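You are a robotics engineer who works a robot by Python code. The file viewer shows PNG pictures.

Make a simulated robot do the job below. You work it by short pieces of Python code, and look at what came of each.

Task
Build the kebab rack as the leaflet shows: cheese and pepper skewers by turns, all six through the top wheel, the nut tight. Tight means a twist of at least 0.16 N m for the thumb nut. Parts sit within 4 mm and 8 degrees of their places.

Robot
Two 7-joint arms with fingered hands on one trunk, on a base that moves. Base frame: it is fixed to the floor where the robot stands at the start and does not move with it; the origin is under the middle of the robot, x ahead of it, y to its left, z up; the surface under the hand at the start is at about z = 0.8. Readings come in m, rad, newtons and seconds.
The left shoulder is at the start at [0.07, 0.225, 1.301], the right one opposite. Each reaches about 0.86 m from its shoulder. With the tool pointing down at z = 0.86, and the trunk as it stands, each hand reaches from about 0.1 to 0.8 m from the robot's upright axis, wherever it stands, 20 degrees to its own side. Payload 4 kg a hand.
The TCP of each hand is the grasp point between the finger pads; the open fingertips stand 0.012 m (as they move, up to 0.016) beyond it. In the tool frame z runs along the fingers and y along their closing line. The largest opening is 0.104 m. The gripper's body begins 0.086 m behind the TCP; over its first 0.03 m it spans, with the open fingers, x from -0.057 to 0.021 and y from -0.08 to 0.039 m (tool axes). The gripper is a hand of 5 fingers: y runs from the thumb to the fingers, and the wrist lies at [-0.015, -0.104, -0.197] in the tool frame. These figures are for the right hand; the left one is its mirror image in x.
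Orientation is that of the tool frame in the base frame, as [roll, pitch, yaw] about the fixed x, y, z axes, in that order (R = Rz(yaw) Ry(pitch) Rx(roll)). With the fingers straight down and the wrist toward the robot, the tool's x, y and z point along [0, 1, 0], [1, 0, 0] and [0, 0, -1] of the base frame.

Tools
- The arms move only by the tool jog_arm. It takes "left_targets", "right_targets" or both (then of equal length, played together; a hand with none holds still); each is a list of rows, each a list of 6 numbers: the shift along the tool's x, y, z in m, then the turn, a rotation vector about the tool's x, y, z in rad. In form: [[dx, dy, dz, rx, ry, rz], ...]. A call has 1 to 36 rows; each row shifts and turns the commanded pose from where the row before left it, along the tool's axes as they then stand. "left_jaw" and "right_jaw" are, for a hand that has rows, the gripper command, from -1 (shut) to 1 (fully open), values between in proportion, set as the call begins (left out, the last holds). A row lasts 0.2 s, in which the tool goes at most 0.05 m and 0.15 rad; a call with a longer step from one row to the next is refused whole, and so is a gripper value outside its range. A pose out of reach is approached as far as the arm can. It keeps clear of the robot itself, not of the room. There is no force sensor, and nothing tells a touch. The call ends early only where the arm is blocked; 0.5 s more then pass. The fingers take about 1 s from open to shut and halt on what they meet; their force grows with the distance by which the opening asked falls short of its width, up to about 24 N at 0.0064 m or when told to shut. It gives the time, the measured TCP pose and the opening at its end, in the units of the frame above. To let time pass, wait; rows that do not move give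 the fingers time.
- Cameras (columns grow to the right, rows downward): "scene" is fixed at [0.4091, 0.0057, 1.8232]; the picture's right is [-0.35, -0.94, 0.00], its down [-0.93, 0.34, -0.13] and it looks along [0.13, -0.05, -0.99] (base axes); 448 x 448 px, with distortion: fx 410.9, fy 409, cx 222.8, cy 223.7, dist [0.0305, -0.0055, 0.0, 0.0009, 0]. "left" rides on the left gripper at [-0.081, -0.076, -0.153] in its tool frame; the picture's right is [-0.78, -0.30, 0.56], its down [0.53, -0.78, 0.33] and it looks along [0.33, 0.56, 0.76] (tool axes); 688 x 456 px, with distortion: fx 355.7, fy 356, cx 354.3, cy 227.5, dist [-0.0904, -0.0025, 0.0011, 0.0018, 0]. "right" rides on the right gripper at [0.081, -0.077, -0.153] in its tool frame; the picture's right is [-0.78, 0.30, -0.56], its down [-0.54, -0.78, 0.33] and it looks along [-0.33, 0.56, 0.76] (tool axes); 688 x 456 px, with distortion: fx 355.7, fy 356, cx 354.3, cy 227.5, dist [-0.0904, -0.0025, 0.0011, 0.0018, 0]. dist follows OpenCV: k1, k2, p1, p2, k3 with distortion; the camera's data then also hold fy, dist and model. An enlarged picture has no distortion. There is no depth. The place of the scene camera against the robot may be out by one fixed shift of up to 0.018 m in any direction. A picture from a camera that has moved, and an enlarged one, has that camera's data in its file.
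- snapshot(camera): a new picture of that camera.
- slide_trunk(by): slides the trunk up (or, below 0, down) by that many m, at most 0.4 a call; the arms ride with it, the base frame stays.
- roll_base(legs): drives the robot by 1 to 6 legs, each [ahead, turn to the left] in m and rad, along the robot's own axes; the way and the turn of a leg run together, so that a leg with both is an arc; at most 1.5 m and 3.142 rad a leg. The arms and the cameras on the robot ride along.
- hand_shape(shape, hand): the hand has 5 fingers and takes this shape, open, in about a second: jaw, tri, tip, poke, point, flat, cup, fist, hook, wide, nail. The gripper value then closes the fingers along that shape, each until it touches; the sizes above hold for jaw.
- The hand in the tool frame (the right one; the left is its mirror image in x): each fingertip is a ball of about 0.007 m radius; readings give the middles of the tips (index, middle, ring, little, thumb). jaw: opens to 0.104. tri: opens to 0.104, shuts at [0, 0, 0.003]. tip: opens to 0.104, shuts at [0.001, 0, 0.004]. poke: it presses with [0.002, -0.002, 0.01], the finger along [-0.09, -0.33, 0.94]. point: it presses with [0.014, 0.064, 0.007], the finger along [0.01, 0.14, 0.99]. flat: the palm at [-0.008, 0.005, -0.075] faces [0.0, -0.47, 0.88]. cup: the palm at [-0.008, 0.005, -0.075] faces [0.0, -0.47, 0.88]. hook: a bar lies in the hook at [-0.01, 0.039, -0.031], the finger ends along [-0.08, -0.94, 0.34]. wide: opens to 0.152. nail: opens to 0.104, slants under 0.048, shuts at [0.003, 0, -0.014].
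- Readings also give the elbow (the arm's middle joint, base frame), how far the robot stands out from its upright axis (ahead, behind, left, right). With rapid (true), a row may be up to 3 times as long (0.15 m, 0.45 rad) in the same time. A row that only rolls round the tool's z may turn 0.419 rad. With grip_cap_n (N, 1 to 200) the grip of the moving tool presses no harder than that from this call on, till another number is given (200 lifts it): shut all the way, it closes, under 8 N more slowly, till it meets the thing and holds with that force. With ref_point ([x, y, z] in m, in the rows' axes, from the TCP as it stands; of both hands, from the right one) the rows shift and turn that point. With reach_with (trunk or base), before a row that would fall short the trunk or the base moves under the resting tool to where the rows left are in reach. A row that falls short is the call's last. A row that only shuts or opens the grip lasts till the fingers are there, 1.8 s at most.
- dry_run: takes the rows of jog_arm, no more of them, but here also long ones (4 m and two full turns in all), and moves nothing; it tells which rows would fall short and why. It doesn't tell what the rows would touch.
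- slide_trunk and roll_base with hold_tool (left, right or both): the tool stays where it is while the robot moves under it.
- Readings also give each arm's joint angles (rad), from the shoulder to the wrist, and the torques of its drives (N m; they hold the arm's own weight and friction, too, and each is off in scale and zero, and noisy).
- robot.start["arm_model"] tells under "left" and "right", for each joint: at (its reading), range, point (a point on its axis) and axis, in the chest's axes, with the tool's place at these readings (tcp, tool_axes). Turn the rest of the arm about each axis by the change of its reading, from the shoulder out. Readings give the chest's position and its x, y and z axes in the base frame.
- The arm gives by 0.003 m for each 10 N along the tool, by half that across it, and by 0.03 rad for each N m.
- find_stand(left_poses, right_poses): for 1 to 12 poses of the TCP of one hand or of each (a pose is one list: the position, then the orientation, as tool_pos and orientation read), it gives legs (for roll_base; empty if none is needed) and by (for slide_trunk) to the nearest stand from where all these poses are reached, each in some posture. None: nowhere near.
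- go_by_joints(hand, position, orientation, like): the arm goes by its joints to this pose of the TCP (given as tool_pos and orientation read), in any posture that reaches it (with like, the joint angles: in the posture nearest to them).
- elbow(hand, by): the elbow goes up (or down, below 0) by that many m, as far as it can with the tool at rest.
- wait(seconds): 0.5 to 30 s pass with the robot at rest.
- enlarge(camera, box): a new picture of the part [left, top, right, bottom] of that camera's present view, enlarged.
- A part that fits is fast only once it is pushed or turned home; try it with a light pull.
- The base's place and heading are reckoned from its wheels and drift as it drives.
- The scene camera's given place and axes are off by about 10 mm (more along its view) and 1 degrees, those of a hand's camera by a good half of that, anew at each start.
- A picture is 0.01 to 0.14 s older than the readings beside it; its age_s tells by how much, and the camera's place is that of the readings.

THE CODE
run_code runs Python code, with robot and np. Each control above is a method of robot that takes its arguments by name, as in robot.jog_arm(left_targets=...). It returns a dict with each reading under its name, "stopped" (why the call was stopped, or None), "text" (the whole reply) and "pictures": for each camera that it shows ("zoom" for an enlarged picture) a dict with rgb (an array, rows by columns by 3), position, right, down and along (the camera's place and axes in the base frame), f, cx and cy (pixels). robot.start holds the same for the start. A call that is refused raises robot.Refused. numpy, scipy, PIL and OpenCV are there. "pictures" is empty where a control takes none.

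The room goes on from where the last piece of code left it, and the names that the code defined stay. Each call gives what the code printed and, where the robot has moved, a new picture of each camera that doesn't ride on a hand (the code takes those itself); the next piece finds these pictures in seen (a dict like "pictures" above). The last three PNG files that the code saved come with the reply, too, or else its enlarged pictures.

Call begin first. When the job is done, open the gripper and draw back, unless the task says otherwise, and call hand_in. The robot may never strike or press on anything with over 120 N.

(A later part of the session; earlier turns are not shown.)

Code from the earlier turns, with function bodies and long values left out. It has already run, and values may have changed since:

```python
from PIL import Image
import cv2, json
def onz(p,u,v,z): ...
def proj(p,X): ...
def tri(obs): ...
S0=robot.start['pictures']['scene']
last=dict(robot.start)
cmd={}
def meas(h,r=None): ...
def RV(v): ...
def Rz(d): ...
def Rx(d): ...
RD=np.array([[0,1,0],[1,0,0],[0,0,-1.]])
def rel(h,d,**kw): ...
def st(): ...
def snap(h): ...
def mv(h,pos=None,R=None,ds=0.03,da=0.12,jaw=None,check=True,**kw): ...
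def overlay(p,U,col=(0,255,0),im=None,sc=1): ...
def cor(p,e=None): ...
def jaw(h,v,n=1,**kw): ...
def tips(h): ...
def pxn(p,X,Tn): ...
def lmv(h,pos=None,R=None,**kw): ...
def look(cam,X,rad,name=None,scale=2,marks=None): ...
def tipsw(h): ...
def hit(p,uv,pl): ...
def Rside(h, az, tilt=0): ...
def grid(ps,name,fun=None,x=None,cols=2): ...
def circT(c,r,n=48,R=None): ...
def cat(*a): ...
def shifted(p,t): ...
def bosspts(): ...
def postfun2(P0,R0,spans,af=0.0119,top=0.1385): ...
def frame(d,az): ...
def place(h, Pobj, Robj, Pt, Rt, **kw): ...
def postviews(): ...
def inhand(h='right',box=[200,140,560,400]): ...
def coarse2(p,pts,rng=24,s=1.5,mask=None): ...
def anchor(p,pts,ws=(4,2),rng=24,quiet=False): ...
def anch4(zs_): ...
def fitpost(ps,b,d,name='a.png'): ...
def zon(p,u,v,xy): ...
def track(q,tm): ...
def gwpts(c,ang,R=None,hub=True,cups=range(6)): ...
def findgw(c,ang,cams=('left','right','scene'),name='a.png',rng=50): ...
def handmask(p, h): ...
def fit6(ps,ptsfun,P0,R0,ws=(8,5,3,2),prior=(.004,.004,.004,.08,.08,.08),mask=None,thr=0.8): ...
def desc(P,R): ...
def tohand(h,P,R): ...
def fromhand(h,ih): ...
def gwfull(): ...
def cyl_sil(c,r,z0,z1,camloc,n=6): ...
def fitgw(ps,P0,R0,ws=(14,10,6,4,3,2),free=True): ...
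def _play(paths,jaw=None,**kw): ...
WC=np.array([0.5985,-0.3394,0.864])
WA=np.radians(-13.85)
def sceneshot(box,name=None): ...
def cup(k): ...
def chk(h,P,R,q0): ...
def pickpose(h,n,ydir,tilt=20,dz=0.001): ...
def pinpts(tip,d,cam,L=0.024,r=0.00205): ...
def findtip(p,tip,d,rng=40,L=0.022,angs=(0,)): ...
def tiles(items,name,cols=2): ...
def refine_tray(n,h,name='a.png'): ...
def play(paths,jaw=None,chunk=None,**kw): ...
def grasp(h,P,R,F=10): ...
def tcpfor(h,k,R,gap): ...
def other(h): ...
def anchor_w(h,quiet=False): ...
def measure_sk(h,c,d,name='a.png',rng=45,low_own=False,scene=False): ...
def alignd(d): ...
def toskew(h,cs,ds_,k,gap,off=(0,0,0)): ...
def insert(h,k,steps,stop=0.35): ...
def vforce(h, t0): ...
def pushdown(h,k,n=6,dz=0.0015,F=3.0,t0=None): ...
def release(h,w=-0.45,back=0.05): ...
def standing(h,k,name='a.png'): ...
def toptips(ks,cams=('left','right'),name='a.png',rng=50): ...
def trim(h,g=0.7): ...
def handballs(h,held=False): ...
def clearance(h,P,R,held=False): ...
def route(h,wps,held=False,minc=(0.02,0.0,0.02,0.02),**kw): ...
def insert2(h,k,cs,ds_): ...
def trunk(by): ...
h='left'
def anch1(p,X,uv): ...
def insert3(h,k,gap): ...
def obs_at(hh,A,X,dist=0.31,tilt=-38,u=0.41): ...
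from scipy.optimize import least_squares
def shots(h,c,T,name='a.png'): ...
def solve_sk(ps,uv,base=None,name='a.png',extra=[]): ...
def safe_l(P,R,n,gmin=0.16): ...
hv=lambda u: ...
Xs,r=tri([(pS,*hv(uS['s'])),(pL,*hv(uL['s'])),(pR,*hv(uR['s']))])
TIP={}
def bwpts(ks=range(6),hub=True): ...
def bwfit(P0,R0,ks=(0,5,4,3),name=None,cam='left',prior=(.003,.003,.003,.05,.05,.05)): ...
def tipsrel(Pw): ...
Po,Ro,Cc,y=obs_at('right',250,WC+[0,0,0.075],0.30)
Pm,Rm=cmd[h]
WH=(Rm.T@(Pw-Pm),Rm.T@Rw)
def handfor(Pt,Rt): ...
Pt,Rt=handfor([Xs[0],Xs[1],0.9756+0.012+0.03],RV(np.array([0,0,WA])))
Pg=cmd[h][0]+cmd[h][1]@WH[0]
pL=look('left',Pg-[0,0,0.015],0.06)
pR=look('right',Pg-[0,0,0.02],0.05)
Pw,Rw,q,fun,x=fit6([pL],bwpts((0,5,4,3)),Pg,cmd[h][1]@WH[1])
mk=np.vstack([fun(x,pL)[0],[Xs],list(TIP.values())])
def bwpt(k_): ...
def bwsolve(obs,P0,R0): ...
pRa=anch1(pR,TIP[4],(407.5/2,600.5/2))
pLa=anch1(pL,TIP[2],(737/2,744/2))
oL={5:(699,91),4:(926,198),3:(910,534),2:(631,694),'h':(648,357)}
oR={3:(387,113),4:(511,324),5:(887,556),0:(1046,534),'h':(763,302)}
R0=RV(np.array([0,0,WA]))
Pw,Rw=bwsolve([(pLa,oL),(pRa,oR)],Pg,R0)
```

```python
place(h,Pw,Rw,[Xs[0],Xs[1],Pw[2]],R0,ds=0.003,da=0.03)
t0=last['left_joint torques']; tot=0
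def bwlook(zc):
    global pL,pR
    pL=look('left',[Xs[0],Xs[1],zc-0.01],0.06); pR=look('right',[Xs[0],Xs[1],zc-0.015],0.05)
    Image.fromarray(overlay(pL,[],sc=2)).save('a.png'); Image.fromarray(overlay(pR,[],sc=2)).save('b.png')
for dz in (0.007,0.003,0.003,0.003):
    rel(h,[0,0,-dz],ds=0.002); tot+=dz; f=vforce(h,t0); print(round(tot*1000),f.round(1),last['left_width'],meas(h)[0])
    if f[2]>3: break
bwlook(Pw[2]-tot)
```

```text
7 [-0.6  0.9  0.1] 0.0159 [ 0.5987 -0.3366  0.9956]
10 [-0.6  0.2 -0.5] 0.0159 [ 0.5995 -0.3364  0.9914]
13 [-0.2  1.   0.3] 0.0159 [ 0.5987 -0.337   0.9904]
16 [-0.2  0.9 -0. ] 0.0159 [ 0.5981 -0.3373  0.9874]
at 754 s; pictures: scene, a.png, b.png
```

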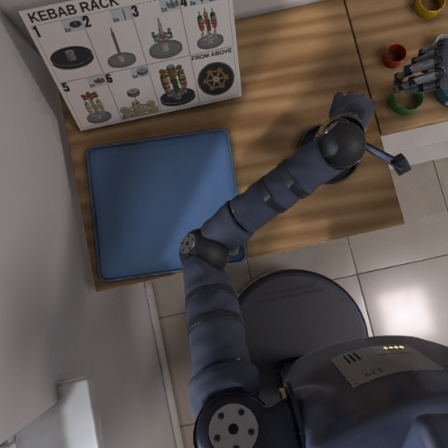

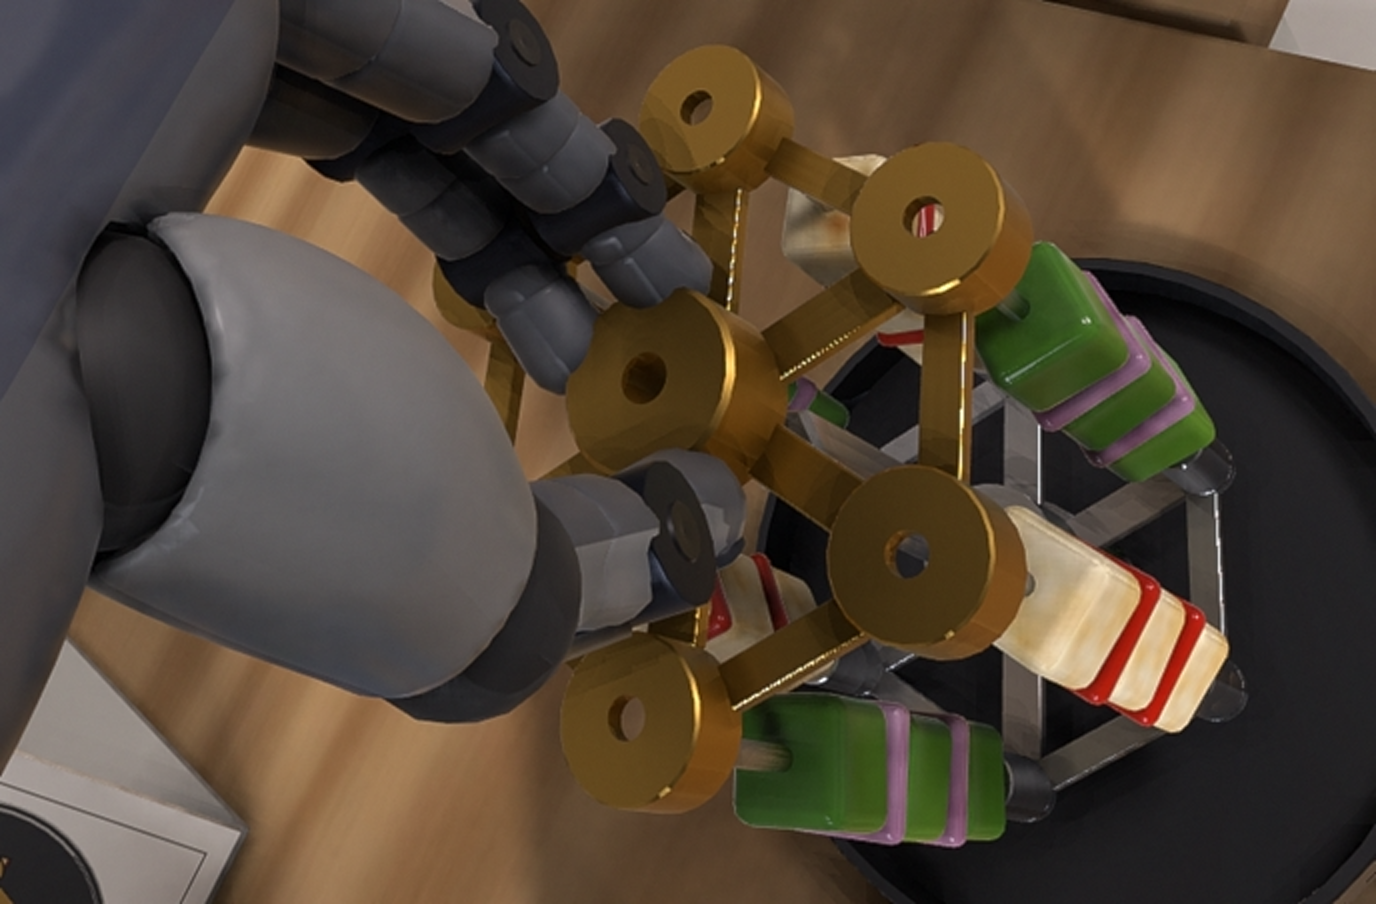

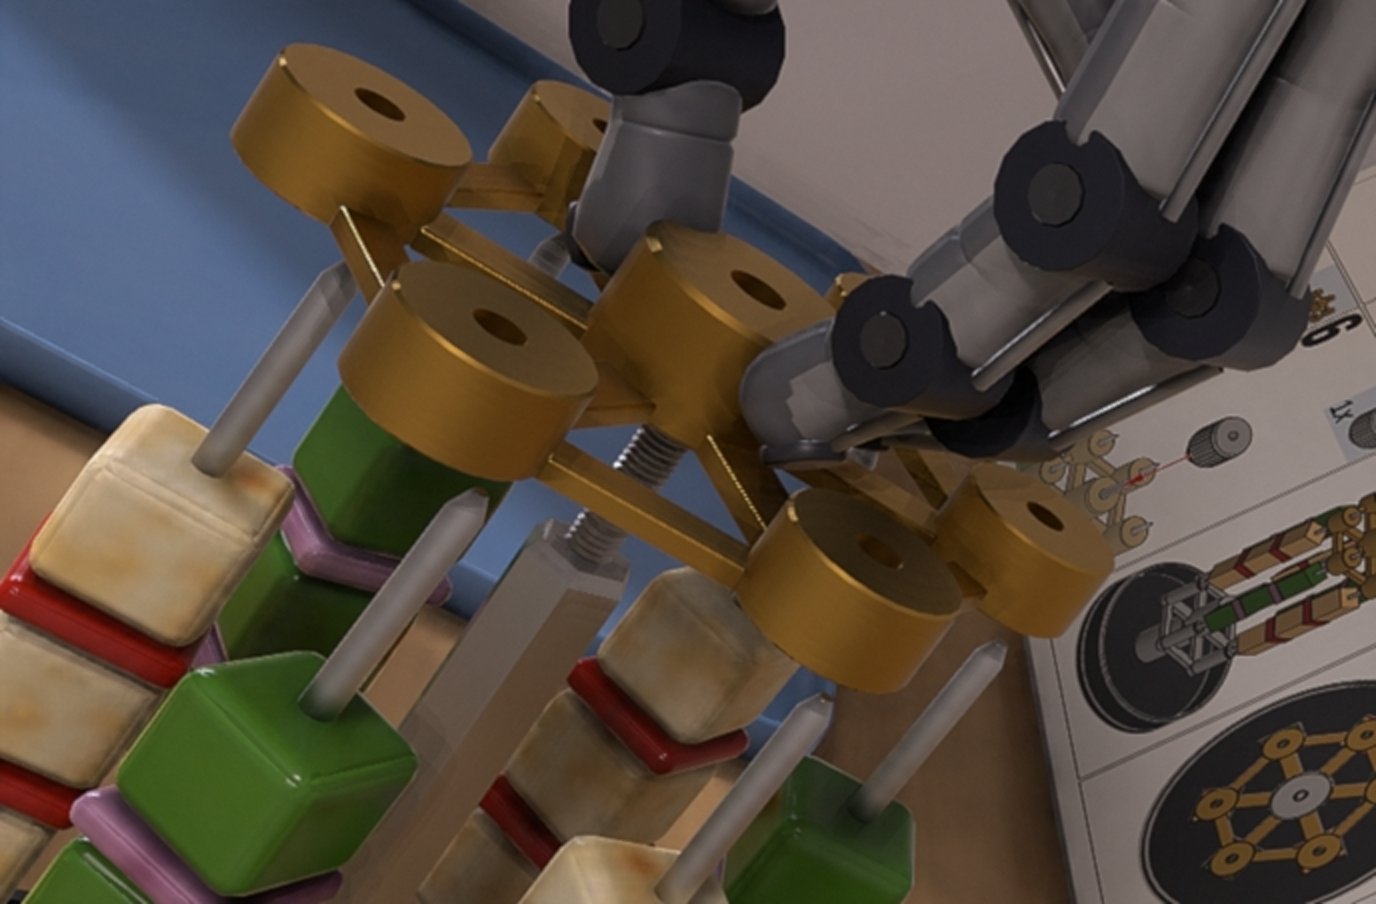

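```python
pRa=anch1(pR,TIP[4],(478/2,496/2)); print(proj(pRa,[TIP[5],TIP[0]])*2)
oL={5:(696,107),4:(924,216),3:(908,554),2:(626,717),'h':(644,378)}; oR={3:(380,104),4:(500,326),5:(881,550),0:(1045,515),'h':(758,289)}
Pg=np.array([Xs[0],Xs[1],0.983])
bwsolve([(pL,oL)],Pg,R0); bwsolve([(pRa,oR)],Pg,R0); Pw,Rw=bwsolve([(pL,oL),(pRa,oR)],Pg,R0)
```

```text
[[824.5758 699.8732]
 [999.2923 644.9694]]
res [-0.3 -0.2 -0.1  0.1 -0.1 -0.2 -0.4  0.2  0.9  0.2]
wheel-stud [-2.4  0.9  7.8] tilt [-0.57 -0.1 ] yaw -13.32
res [ 0.1 -0.8  0.4  0.1 -0.4 -0.2  0.7 -0.6 -0.8  1.4]
wheel-stud [-2.1 -1.6  7.3] tilt [0.06 0.08] yaw -13.27
res [-0.2  0.7 -1.5  0.3 -1.6 -1.5 -0.  -1.6  1.  -0.   0.8  0.5  0.3  0.3 -1.9 -1.5 -0.7 -2.  -1.5  1.3]
wheel-stud [-1.4  0.7  6.4] tilt [-0.18 -0.  ] yaw -13.33
at 754 s; pictures: none, as the robot has not moved
```

```python
rel(h,[0.0016,-0.0006,0]); t0=last['left_joint torques']; tot=0
for dz in (0.004,0.003,0.002,0.002,0.002):
    rel(h,[0,0,-dz],ds=0.0015); tot+=dz; f=vforce(h,t0); print(round(tot*1000),f.round(1),last['left_width'],meas(h)[0])
    if f[2]>2.5: break
bwlook(Pw[2]-tot)
```

```text
4 [-0.6 -0.   0.3] 0.0162 [ 0.6007 -0.338   0.9824]
7 [-1.1  0.7  1.1] 0.0162 [ 0.5998 -0.3368  0.9789]
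9 [-0.8  0.9  0.9] 0.0162 [ 0.5993 -0.338   0.9763]
11 [-0.7  0.5  0.1] 0.0162 [ 0.5997 -0.3384  0.9749]
13 [-0.8  0.7  0.8] 0.0162 [ 0.5999 -0.3391  0.9725]
at 759 s; pictures: scene, a.png, b.png
```

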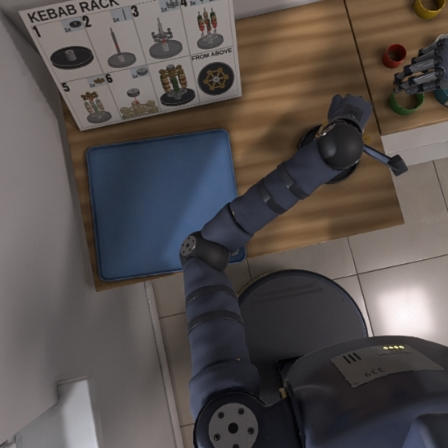

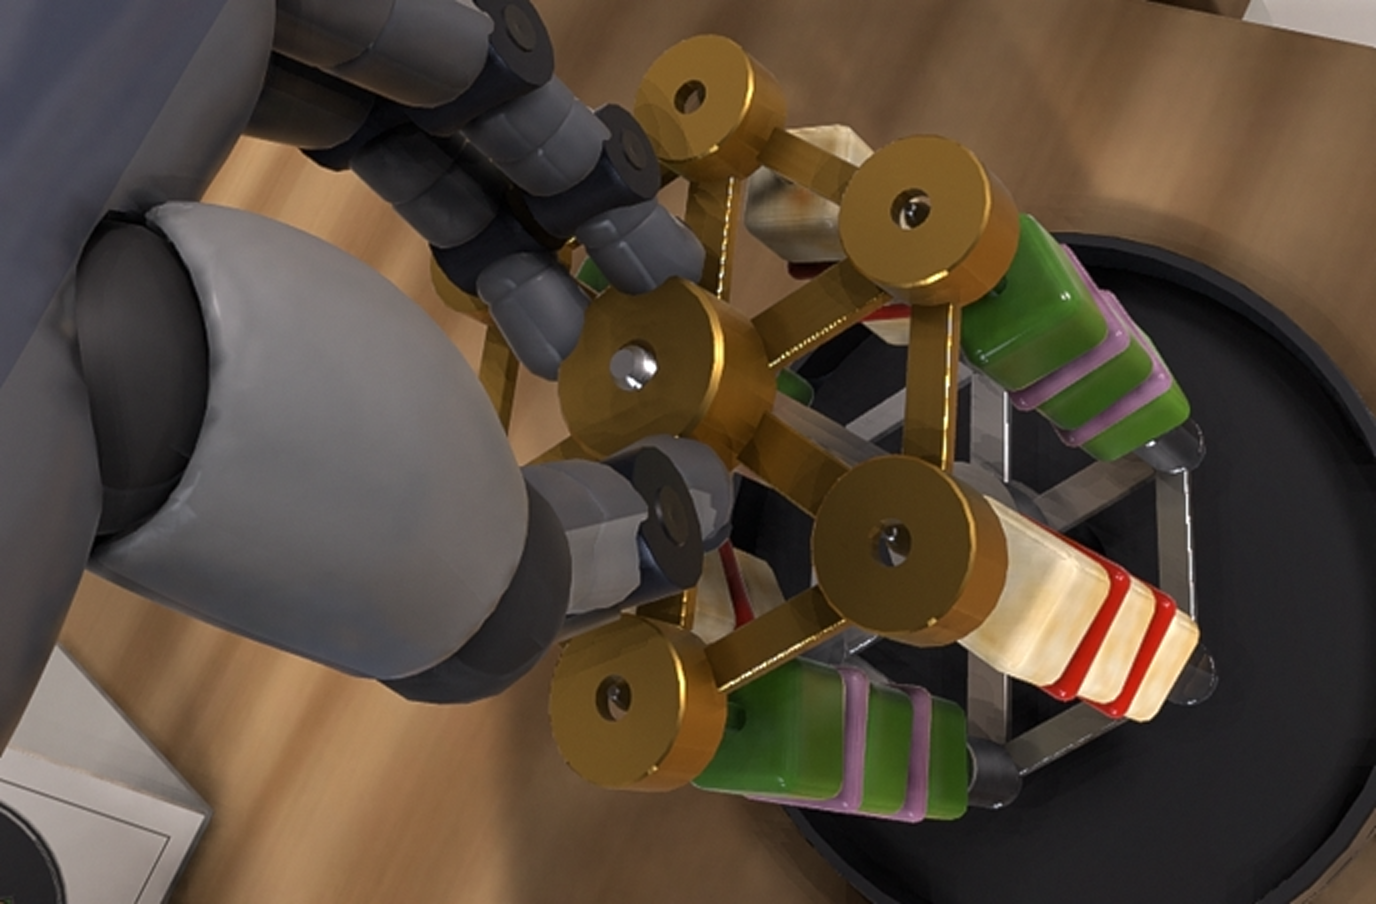

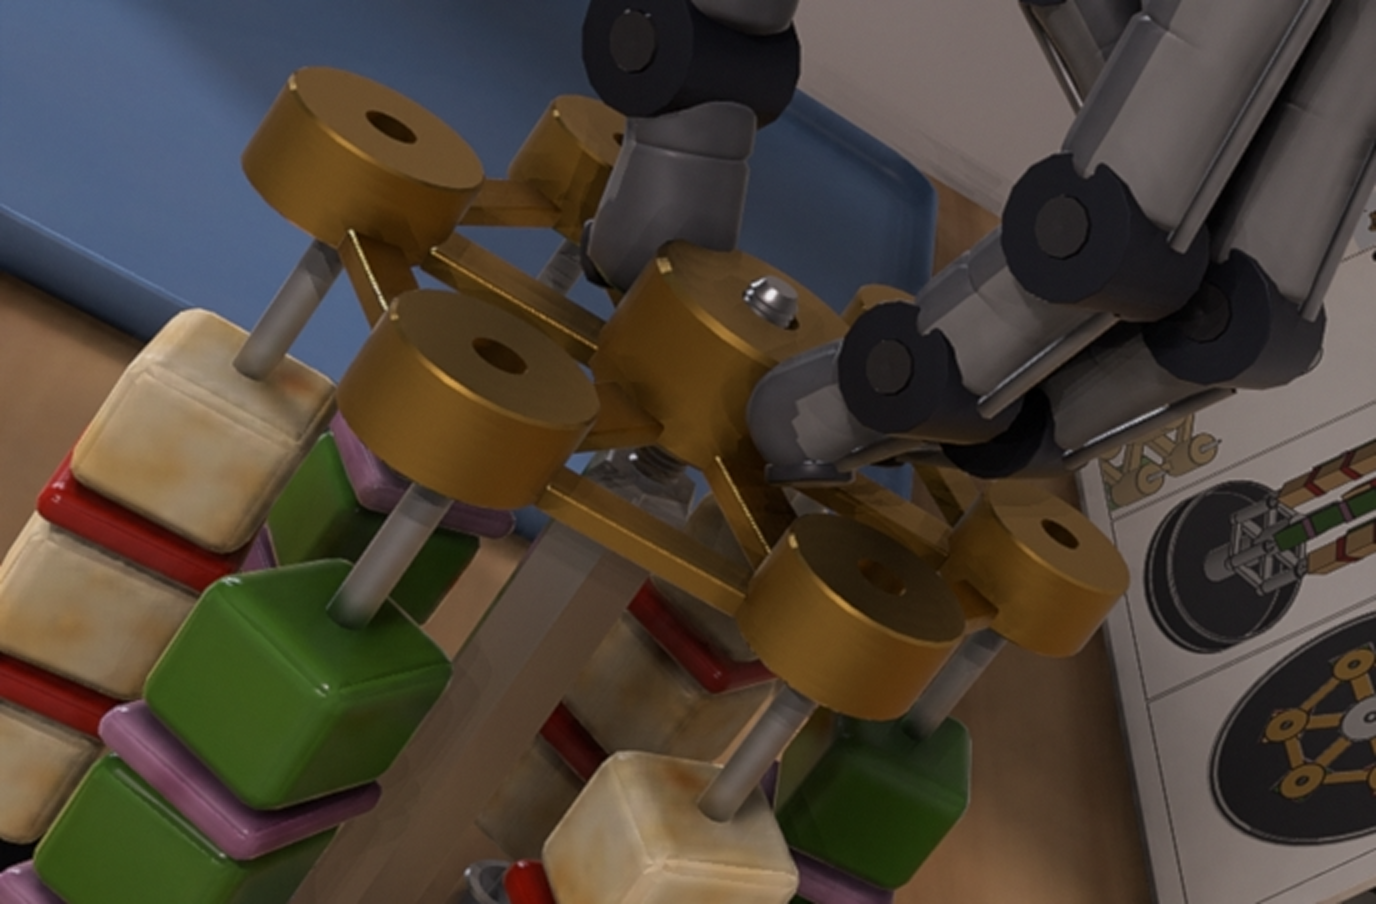

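```python
for dz in (0.002,0.002,0.002,0.002,0.002,0.002,0.0015,0.0015,0.0015,0.0015,0.0015):
    rel(h,[0,0,-dz],ds=0.0015); tot+=dz; f=vforce(h,t0); print(round(tot*1000,1),f.round(1),last['left_width'],meas(h)[0])
    if f[2]>4.5: break
bwlook(Pw[2]-tot)
```

```text
15.0 [-0.9  0.2  0.5] 0.0166 [ 0.5988 -0.3373  0.9714]
17.0 [-0.3  0.3  0.1] 0.0166 [ 0.5998 -0.3371  0.9695]
19.0 [-0.6  0.3  0.1] 0.0166 [ 0.5992 -0.3386  0.9679]
21.0 [-0.8  0.3  0.4] 0.0166 [ 0.5983 -0.3368  0.9655]
23.0 [ 0.1 -0.8  1. ] 0.0169 [ 0.5984 -0.3383  0.9628]
25.0 [ 0.7 -0.8  4.5] 0.0171 [ 0.6003 -0.3378  0.9635]
26.5 [-1.2  1.5  9.4] 0.0171 [ 0.6004 -0.338   0.9634]
at 764 s; pictures: scene, a.png, b.png
```

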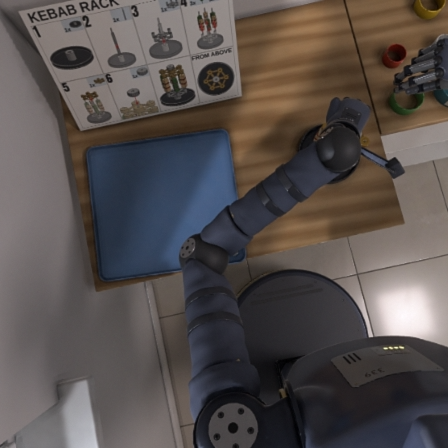

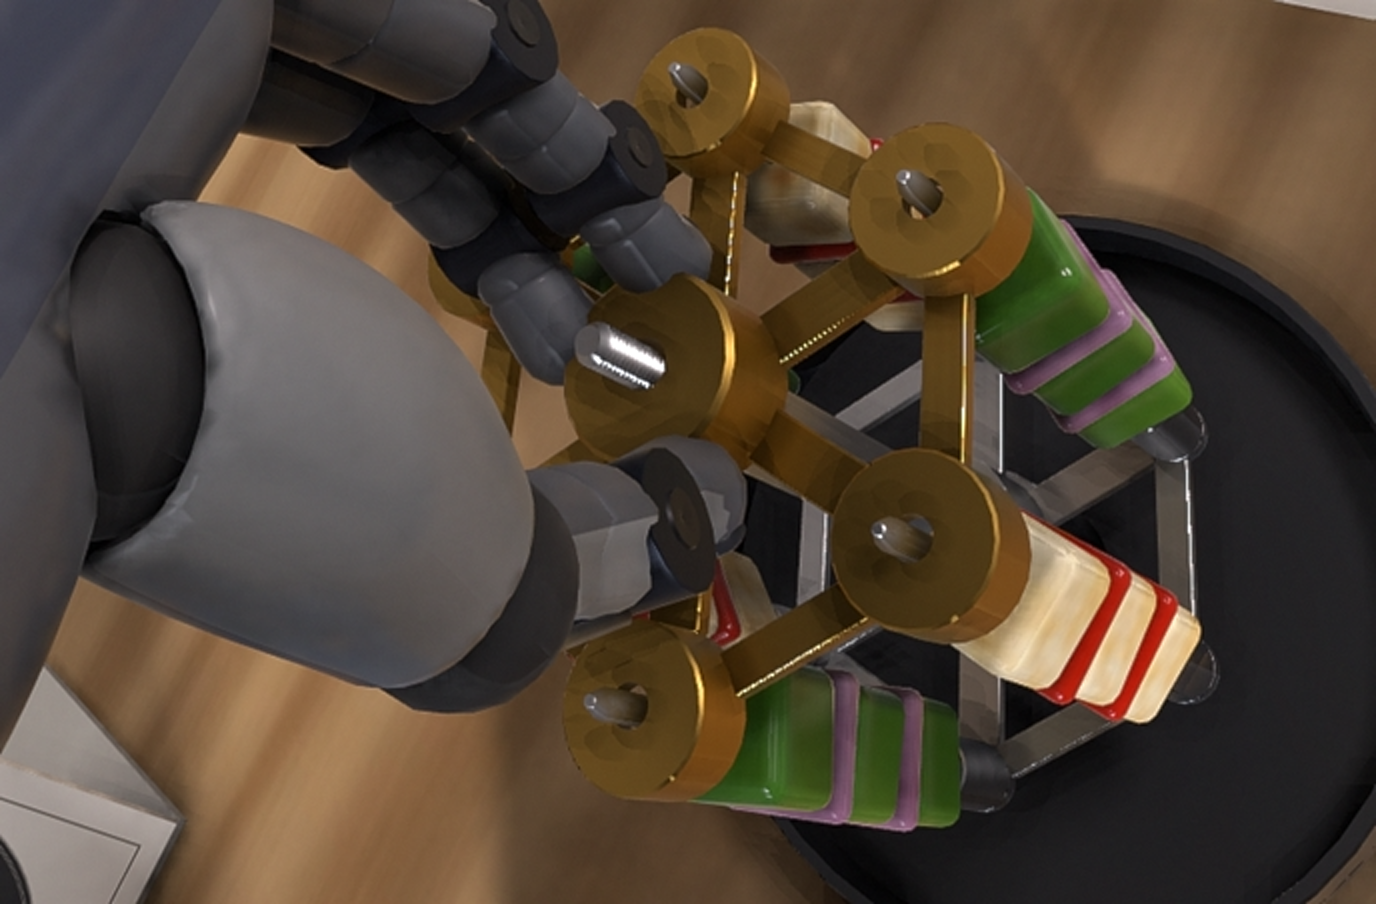

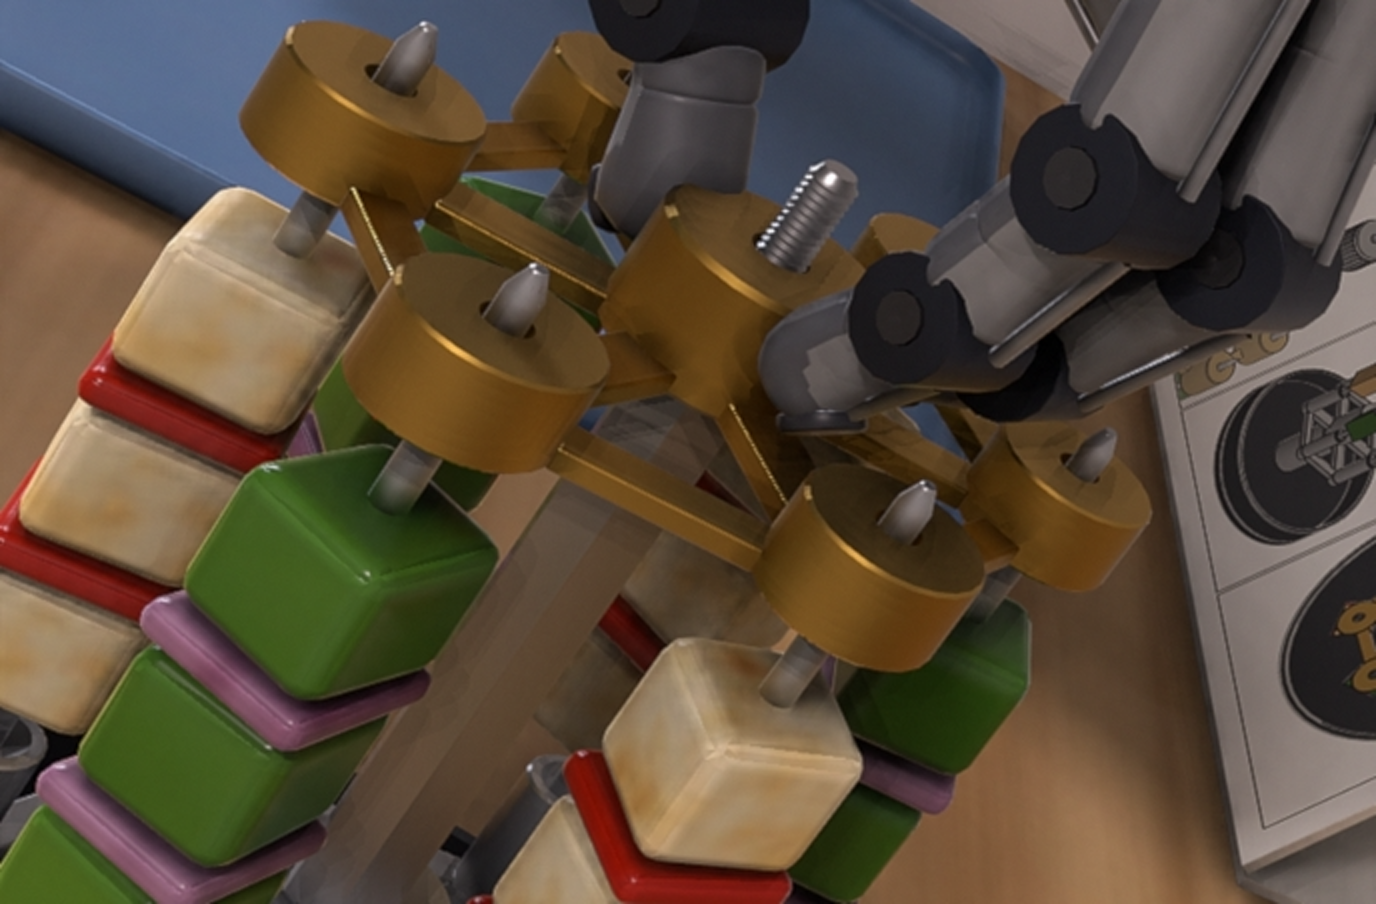

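```python
rel(h,[0,0,0.002]); jaw(h,-0.45,grip_cap_n=200); print(last['left_width'])
rel(h,[0,0,0.012],ds=0.004); rel(h,[0,0,0.035],ds=0.012); trim(h)
print(lmv(h,[0.60,-0.23,1.01],Rz(-40)@RD@Rx(-15)))
pS=look('scene',WC+[0,0,0.08],0.07,'a.png'); pR=look('right',WC+[0,0,0.085],0.05,'b.png'); pL=look('left',WC+[0,0,0.085],0.055,'c.png')
```

```text
0.0319
True
at 769 s; pictures: scene, a.png, b.png, c.png
```

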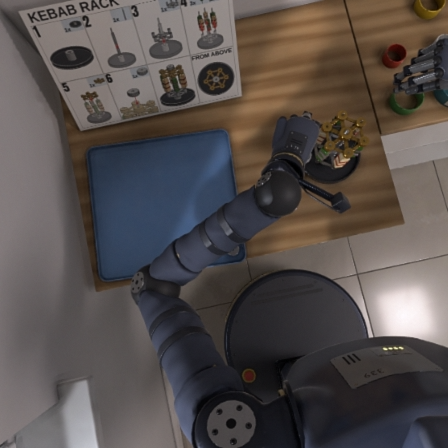

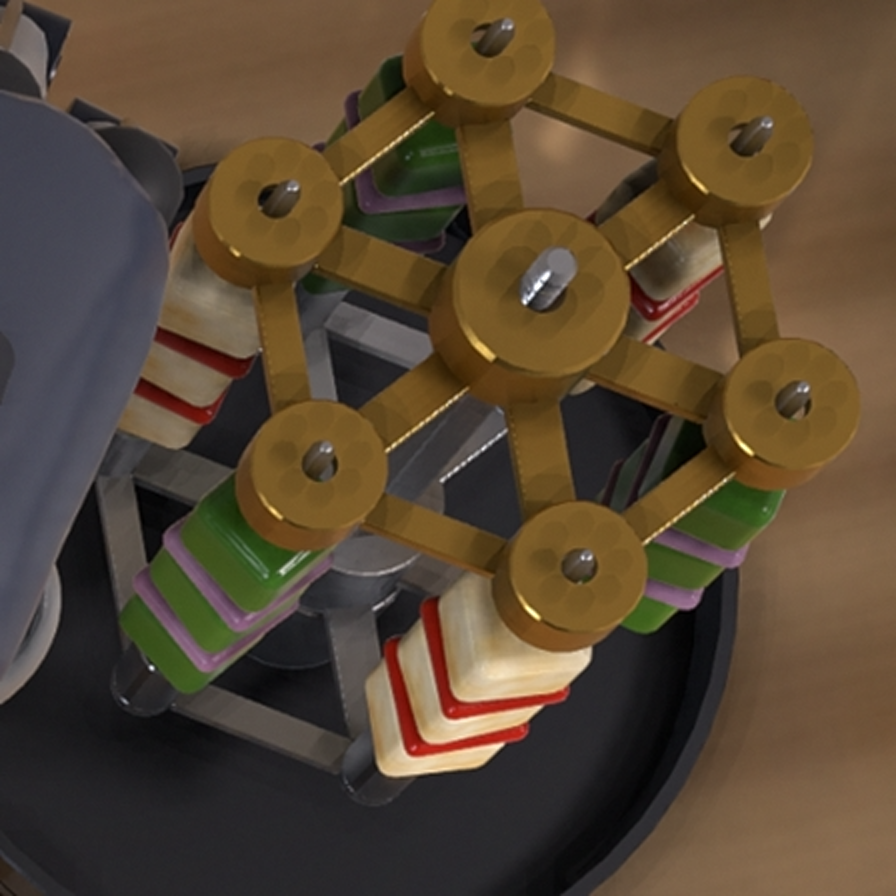

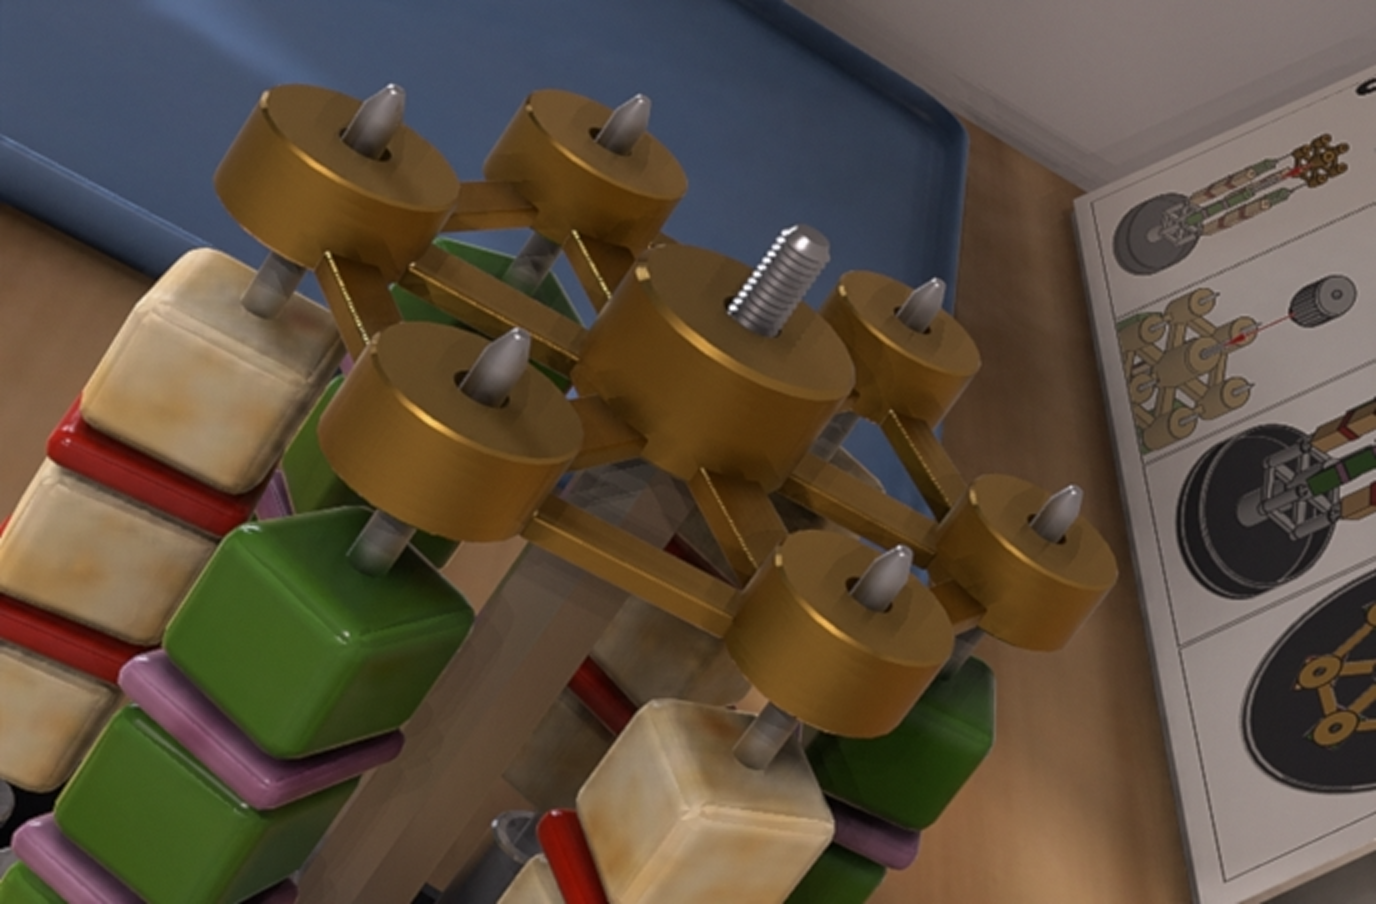

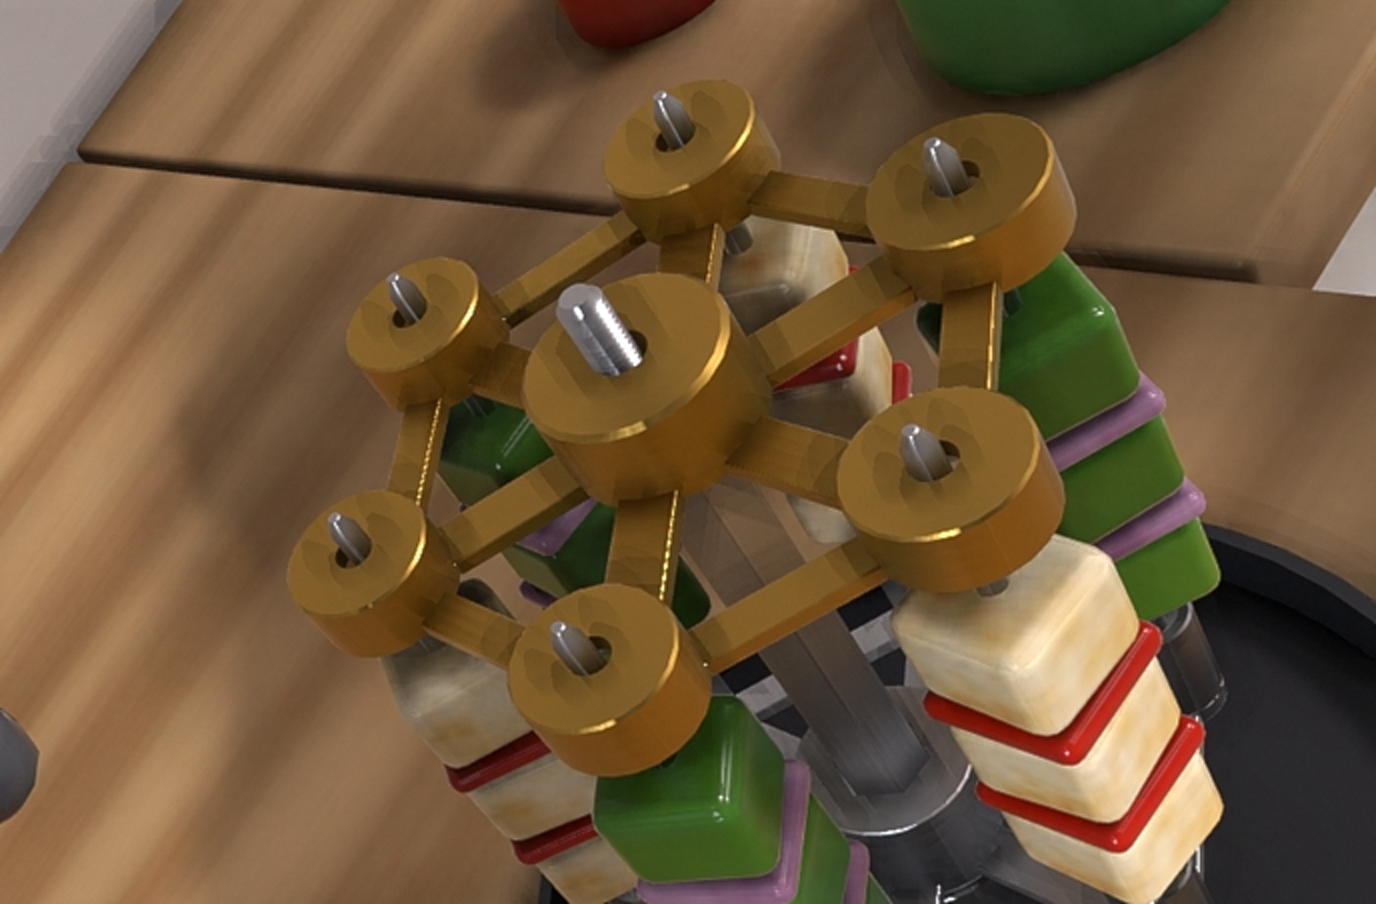

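```python
uS=(561,265); uR=(808,238); uL=(581,298)
Xs,r=tri([(pS,*hv(uS)),(pL,*hv(uL)),(pR,*hv(uR))]); print('stud',Xs,np.round(np.array(r)*1000,1))
pp=[anch1(p_,Xs,hv(u_)) for p_,u_ in ((pS,uS),(pL,uL),(pR,uR))]
X0,T0=cat(*[circT(bwpt(k_),0.0100,28) for k_ in range(6)],circT(bwpt('h'),0.0127,32))
Pw,Rw,q,fun,x=fit6(pp,(X0,T0),np.array([Xs[0],Xs[1],Xs[2]-0.0155]),RV(np.array([0,0,WA+0.02])),ws=(10,6,3,2))
print((Pw-Xs)*1000,q,np.degrees(Rw[:2,2]),np.degrees(np.arctan2(Rw[1,0],Rw[0,0])))
grid(pp,'c.png',fun,x)
z=robot.enlarge(camera='scene',box=[110,55,200,125])['pictures']['zoom']; Image.fromarray(cv2.resize(z['rgb'],None,fx=2.2,fy=2.2,interpolation=cv2.INTER_CUBIC)).save('a.png')
X6=onz(cor(dict(z,cam='scene')),100,220,0.85); print(X6)
p=look('right',[0.88,0.0,0.87],0.07,'b.png')
```

```text
stud [ 0.5978 -0.34    0.977 ] [0.2 0.6 0.4]
[  0.15    -0.6052 -16.4826] (404, 0.5956574403491705, 0.7178217821782178) [ 0.0336 -0.1248] -12.215975765686267
[0.9103 0.0686 0.85  ]
at 769 s; pictures: c.png, a.png, b.png
```

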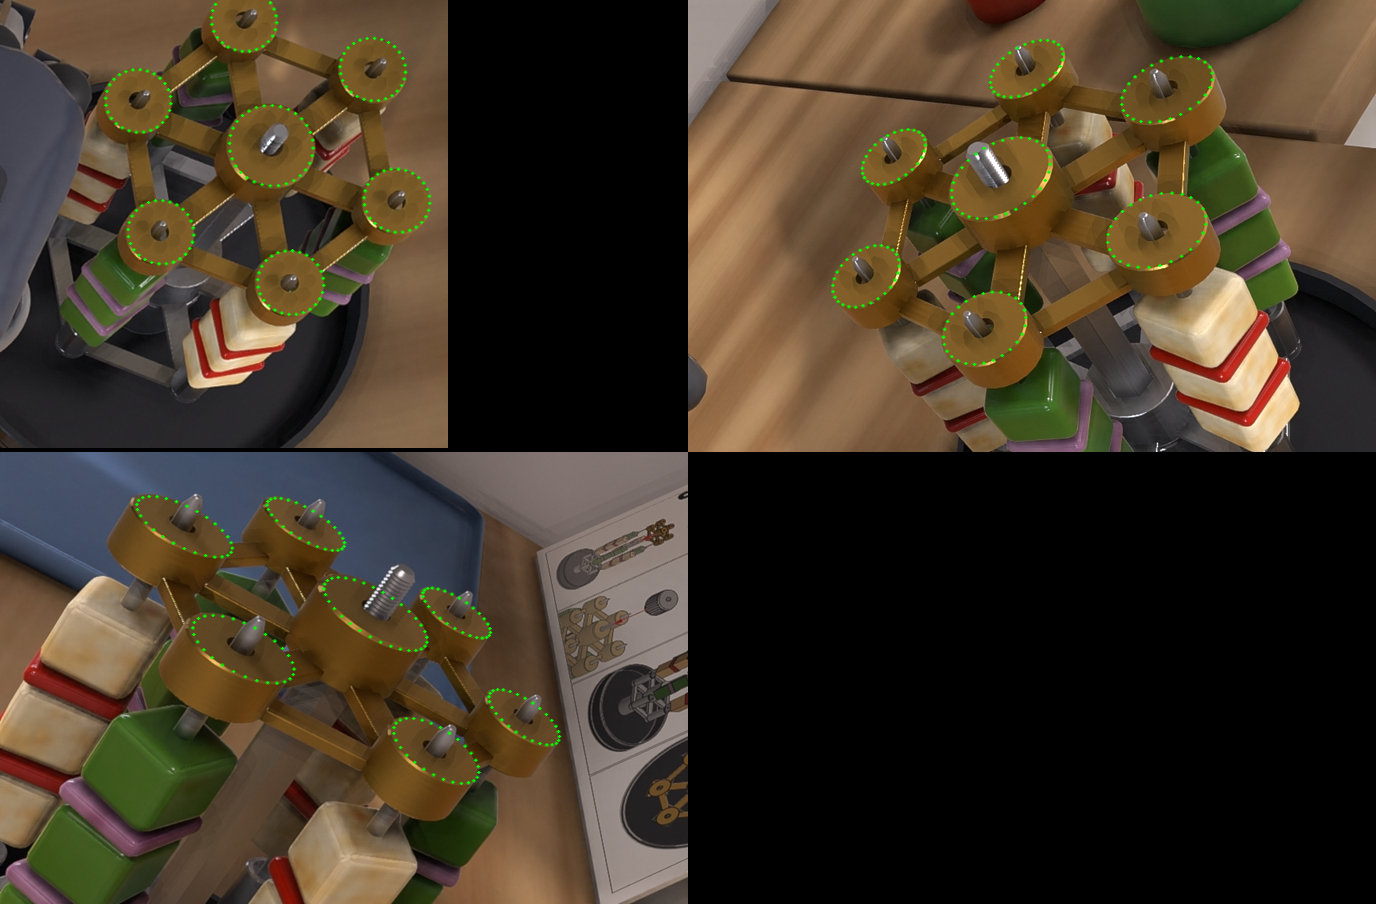

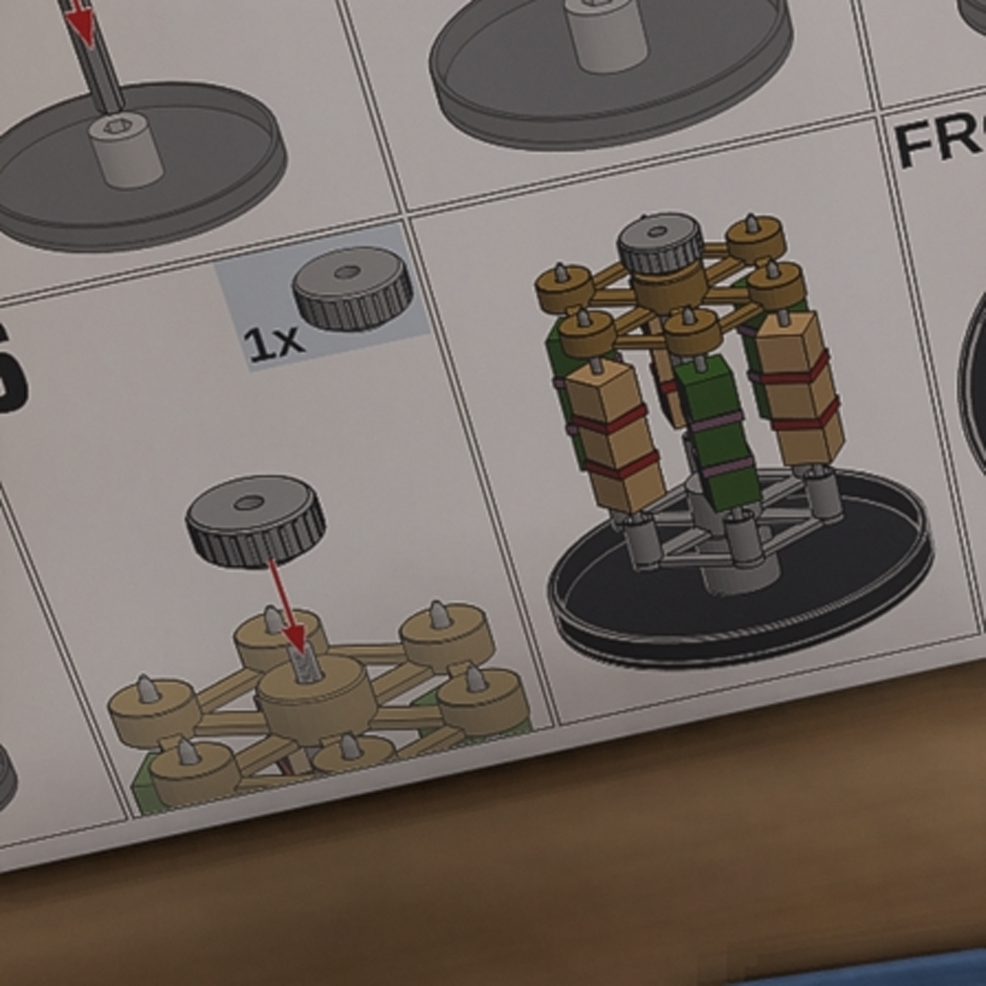

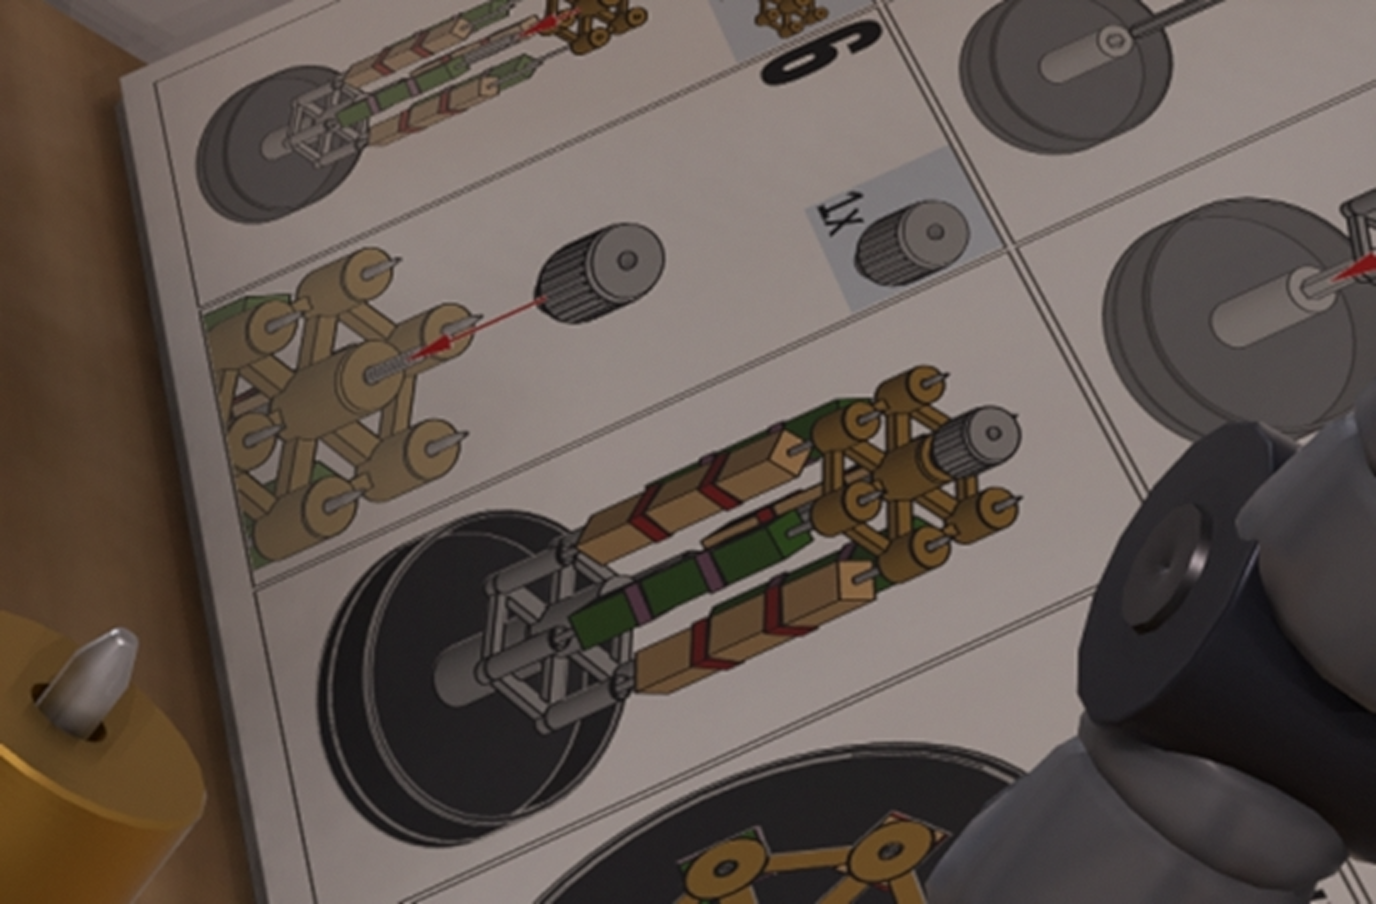

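```python
HT=Pw+[0,0,0.0044]; print('hub top',HT,'stud',Xs)
R=Rz(-15)@RD
print(route(h,[([0.61,-0.10,0.96],Rz(-25)@RD)])); jaw(h,0.1,grip_cap_n=200)
print(safe_l([0.61,0.075,0.86],R,4)); trim(h); lmv(h,[0.61,0.075,0.823],R,ds=0.01); t0=last['left_joint torques']
for i in range(10):
    rel(h,[0,0,-0.0015]); f=vforce(h,t0); print(f.round(1),tipsw(h)[[0,1,4],2])
    if f[2]>4.5: break
if f[2]>4.5:
    mv(h,cmd[h][0]+[0.0275,-0.0058,0],Rz(1.0)@cmd[h][1],ds=0.003); print(vforce(h,t0).round(1))
rel(h,[0,0,0.04],ds=0.01); st()
a=S0['rgb'][90:310,60:280]; b=snap('scene')['rgb'][90:310,60:280]
Image.fromarray(cv2.resize(np.hstack([a,b]),None,fx=3,fy=3,interpolation=cv2.INTER_CUBIC)).save('a.png')
```

```text
hub top [ 0.598  -0.3406  0.9649] stud [ 0.5978 -0.34    0.977 ]
ELBOW GUARD [0.4037, 0.1927, 1.0169]
elbow lowered [0.4037, 0.1927, 1.0169] -> [0.3858, 0.1521, 0.9801]
True
ELBOW GUARD [0.3467, 0.2021, 0.9783]
elbow lowered [0.3467, 0.2021, 0.9783] -> [0.3223, 0.1344, 0.9372]
tuck [0.268, 0.1868, 0.9344] -> [0.2617, 0.1218, 0.9145]
True
[-1.1  0.3  2.5] [0.8169 0.8178 0.819 ]
[-1.6  0.3  2.9] [0.815  0.8159 0.8171]
[-1.6  0.4  2.3] [0.815  0.8159 0.8171]
[-0.4  0.2  0.5] [0.8131 0.814  0.8152]
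[-0.9  0.3  1.3] [0.8111 0.8119 0.813 ]
[-1.2  0.4  4. ] [0.8119 0.8128 0.8138]
[-1.2  0.2  6. ] [0.8117 0.814  0.8134]
[-1.9  0.2  5.1]
left [0.6378 0.0693 0.8526] err [0.3 0.1 0.1] [ 0.4528 -0.0787 -0.1975] w 0.0578 
   q [0.129, 0.237, 0.14, 1.93, 0.332, -1.442, -0.134] elb [0.2595, 0.1303, 0.9151]
right [ 0.6349 -0.4686  1.0076] err [-0.3087 -0.3422  0.0622] [ 0.2011 -0.0094 -0.2415] w 0.0257 
   q [0.848, 0.815, -0.696, 1.178, 2.297, -1.286, -1.412] elb [0.2717, -0.6426, 1.0854]
t 788.7 chest [0.0861, -0.1531, 1.2298] [0.0882, -0.1522, -0.152] [0.645, 0.27, 0.367, 0.534]
at 789 s; pictures: scene, a.png
```

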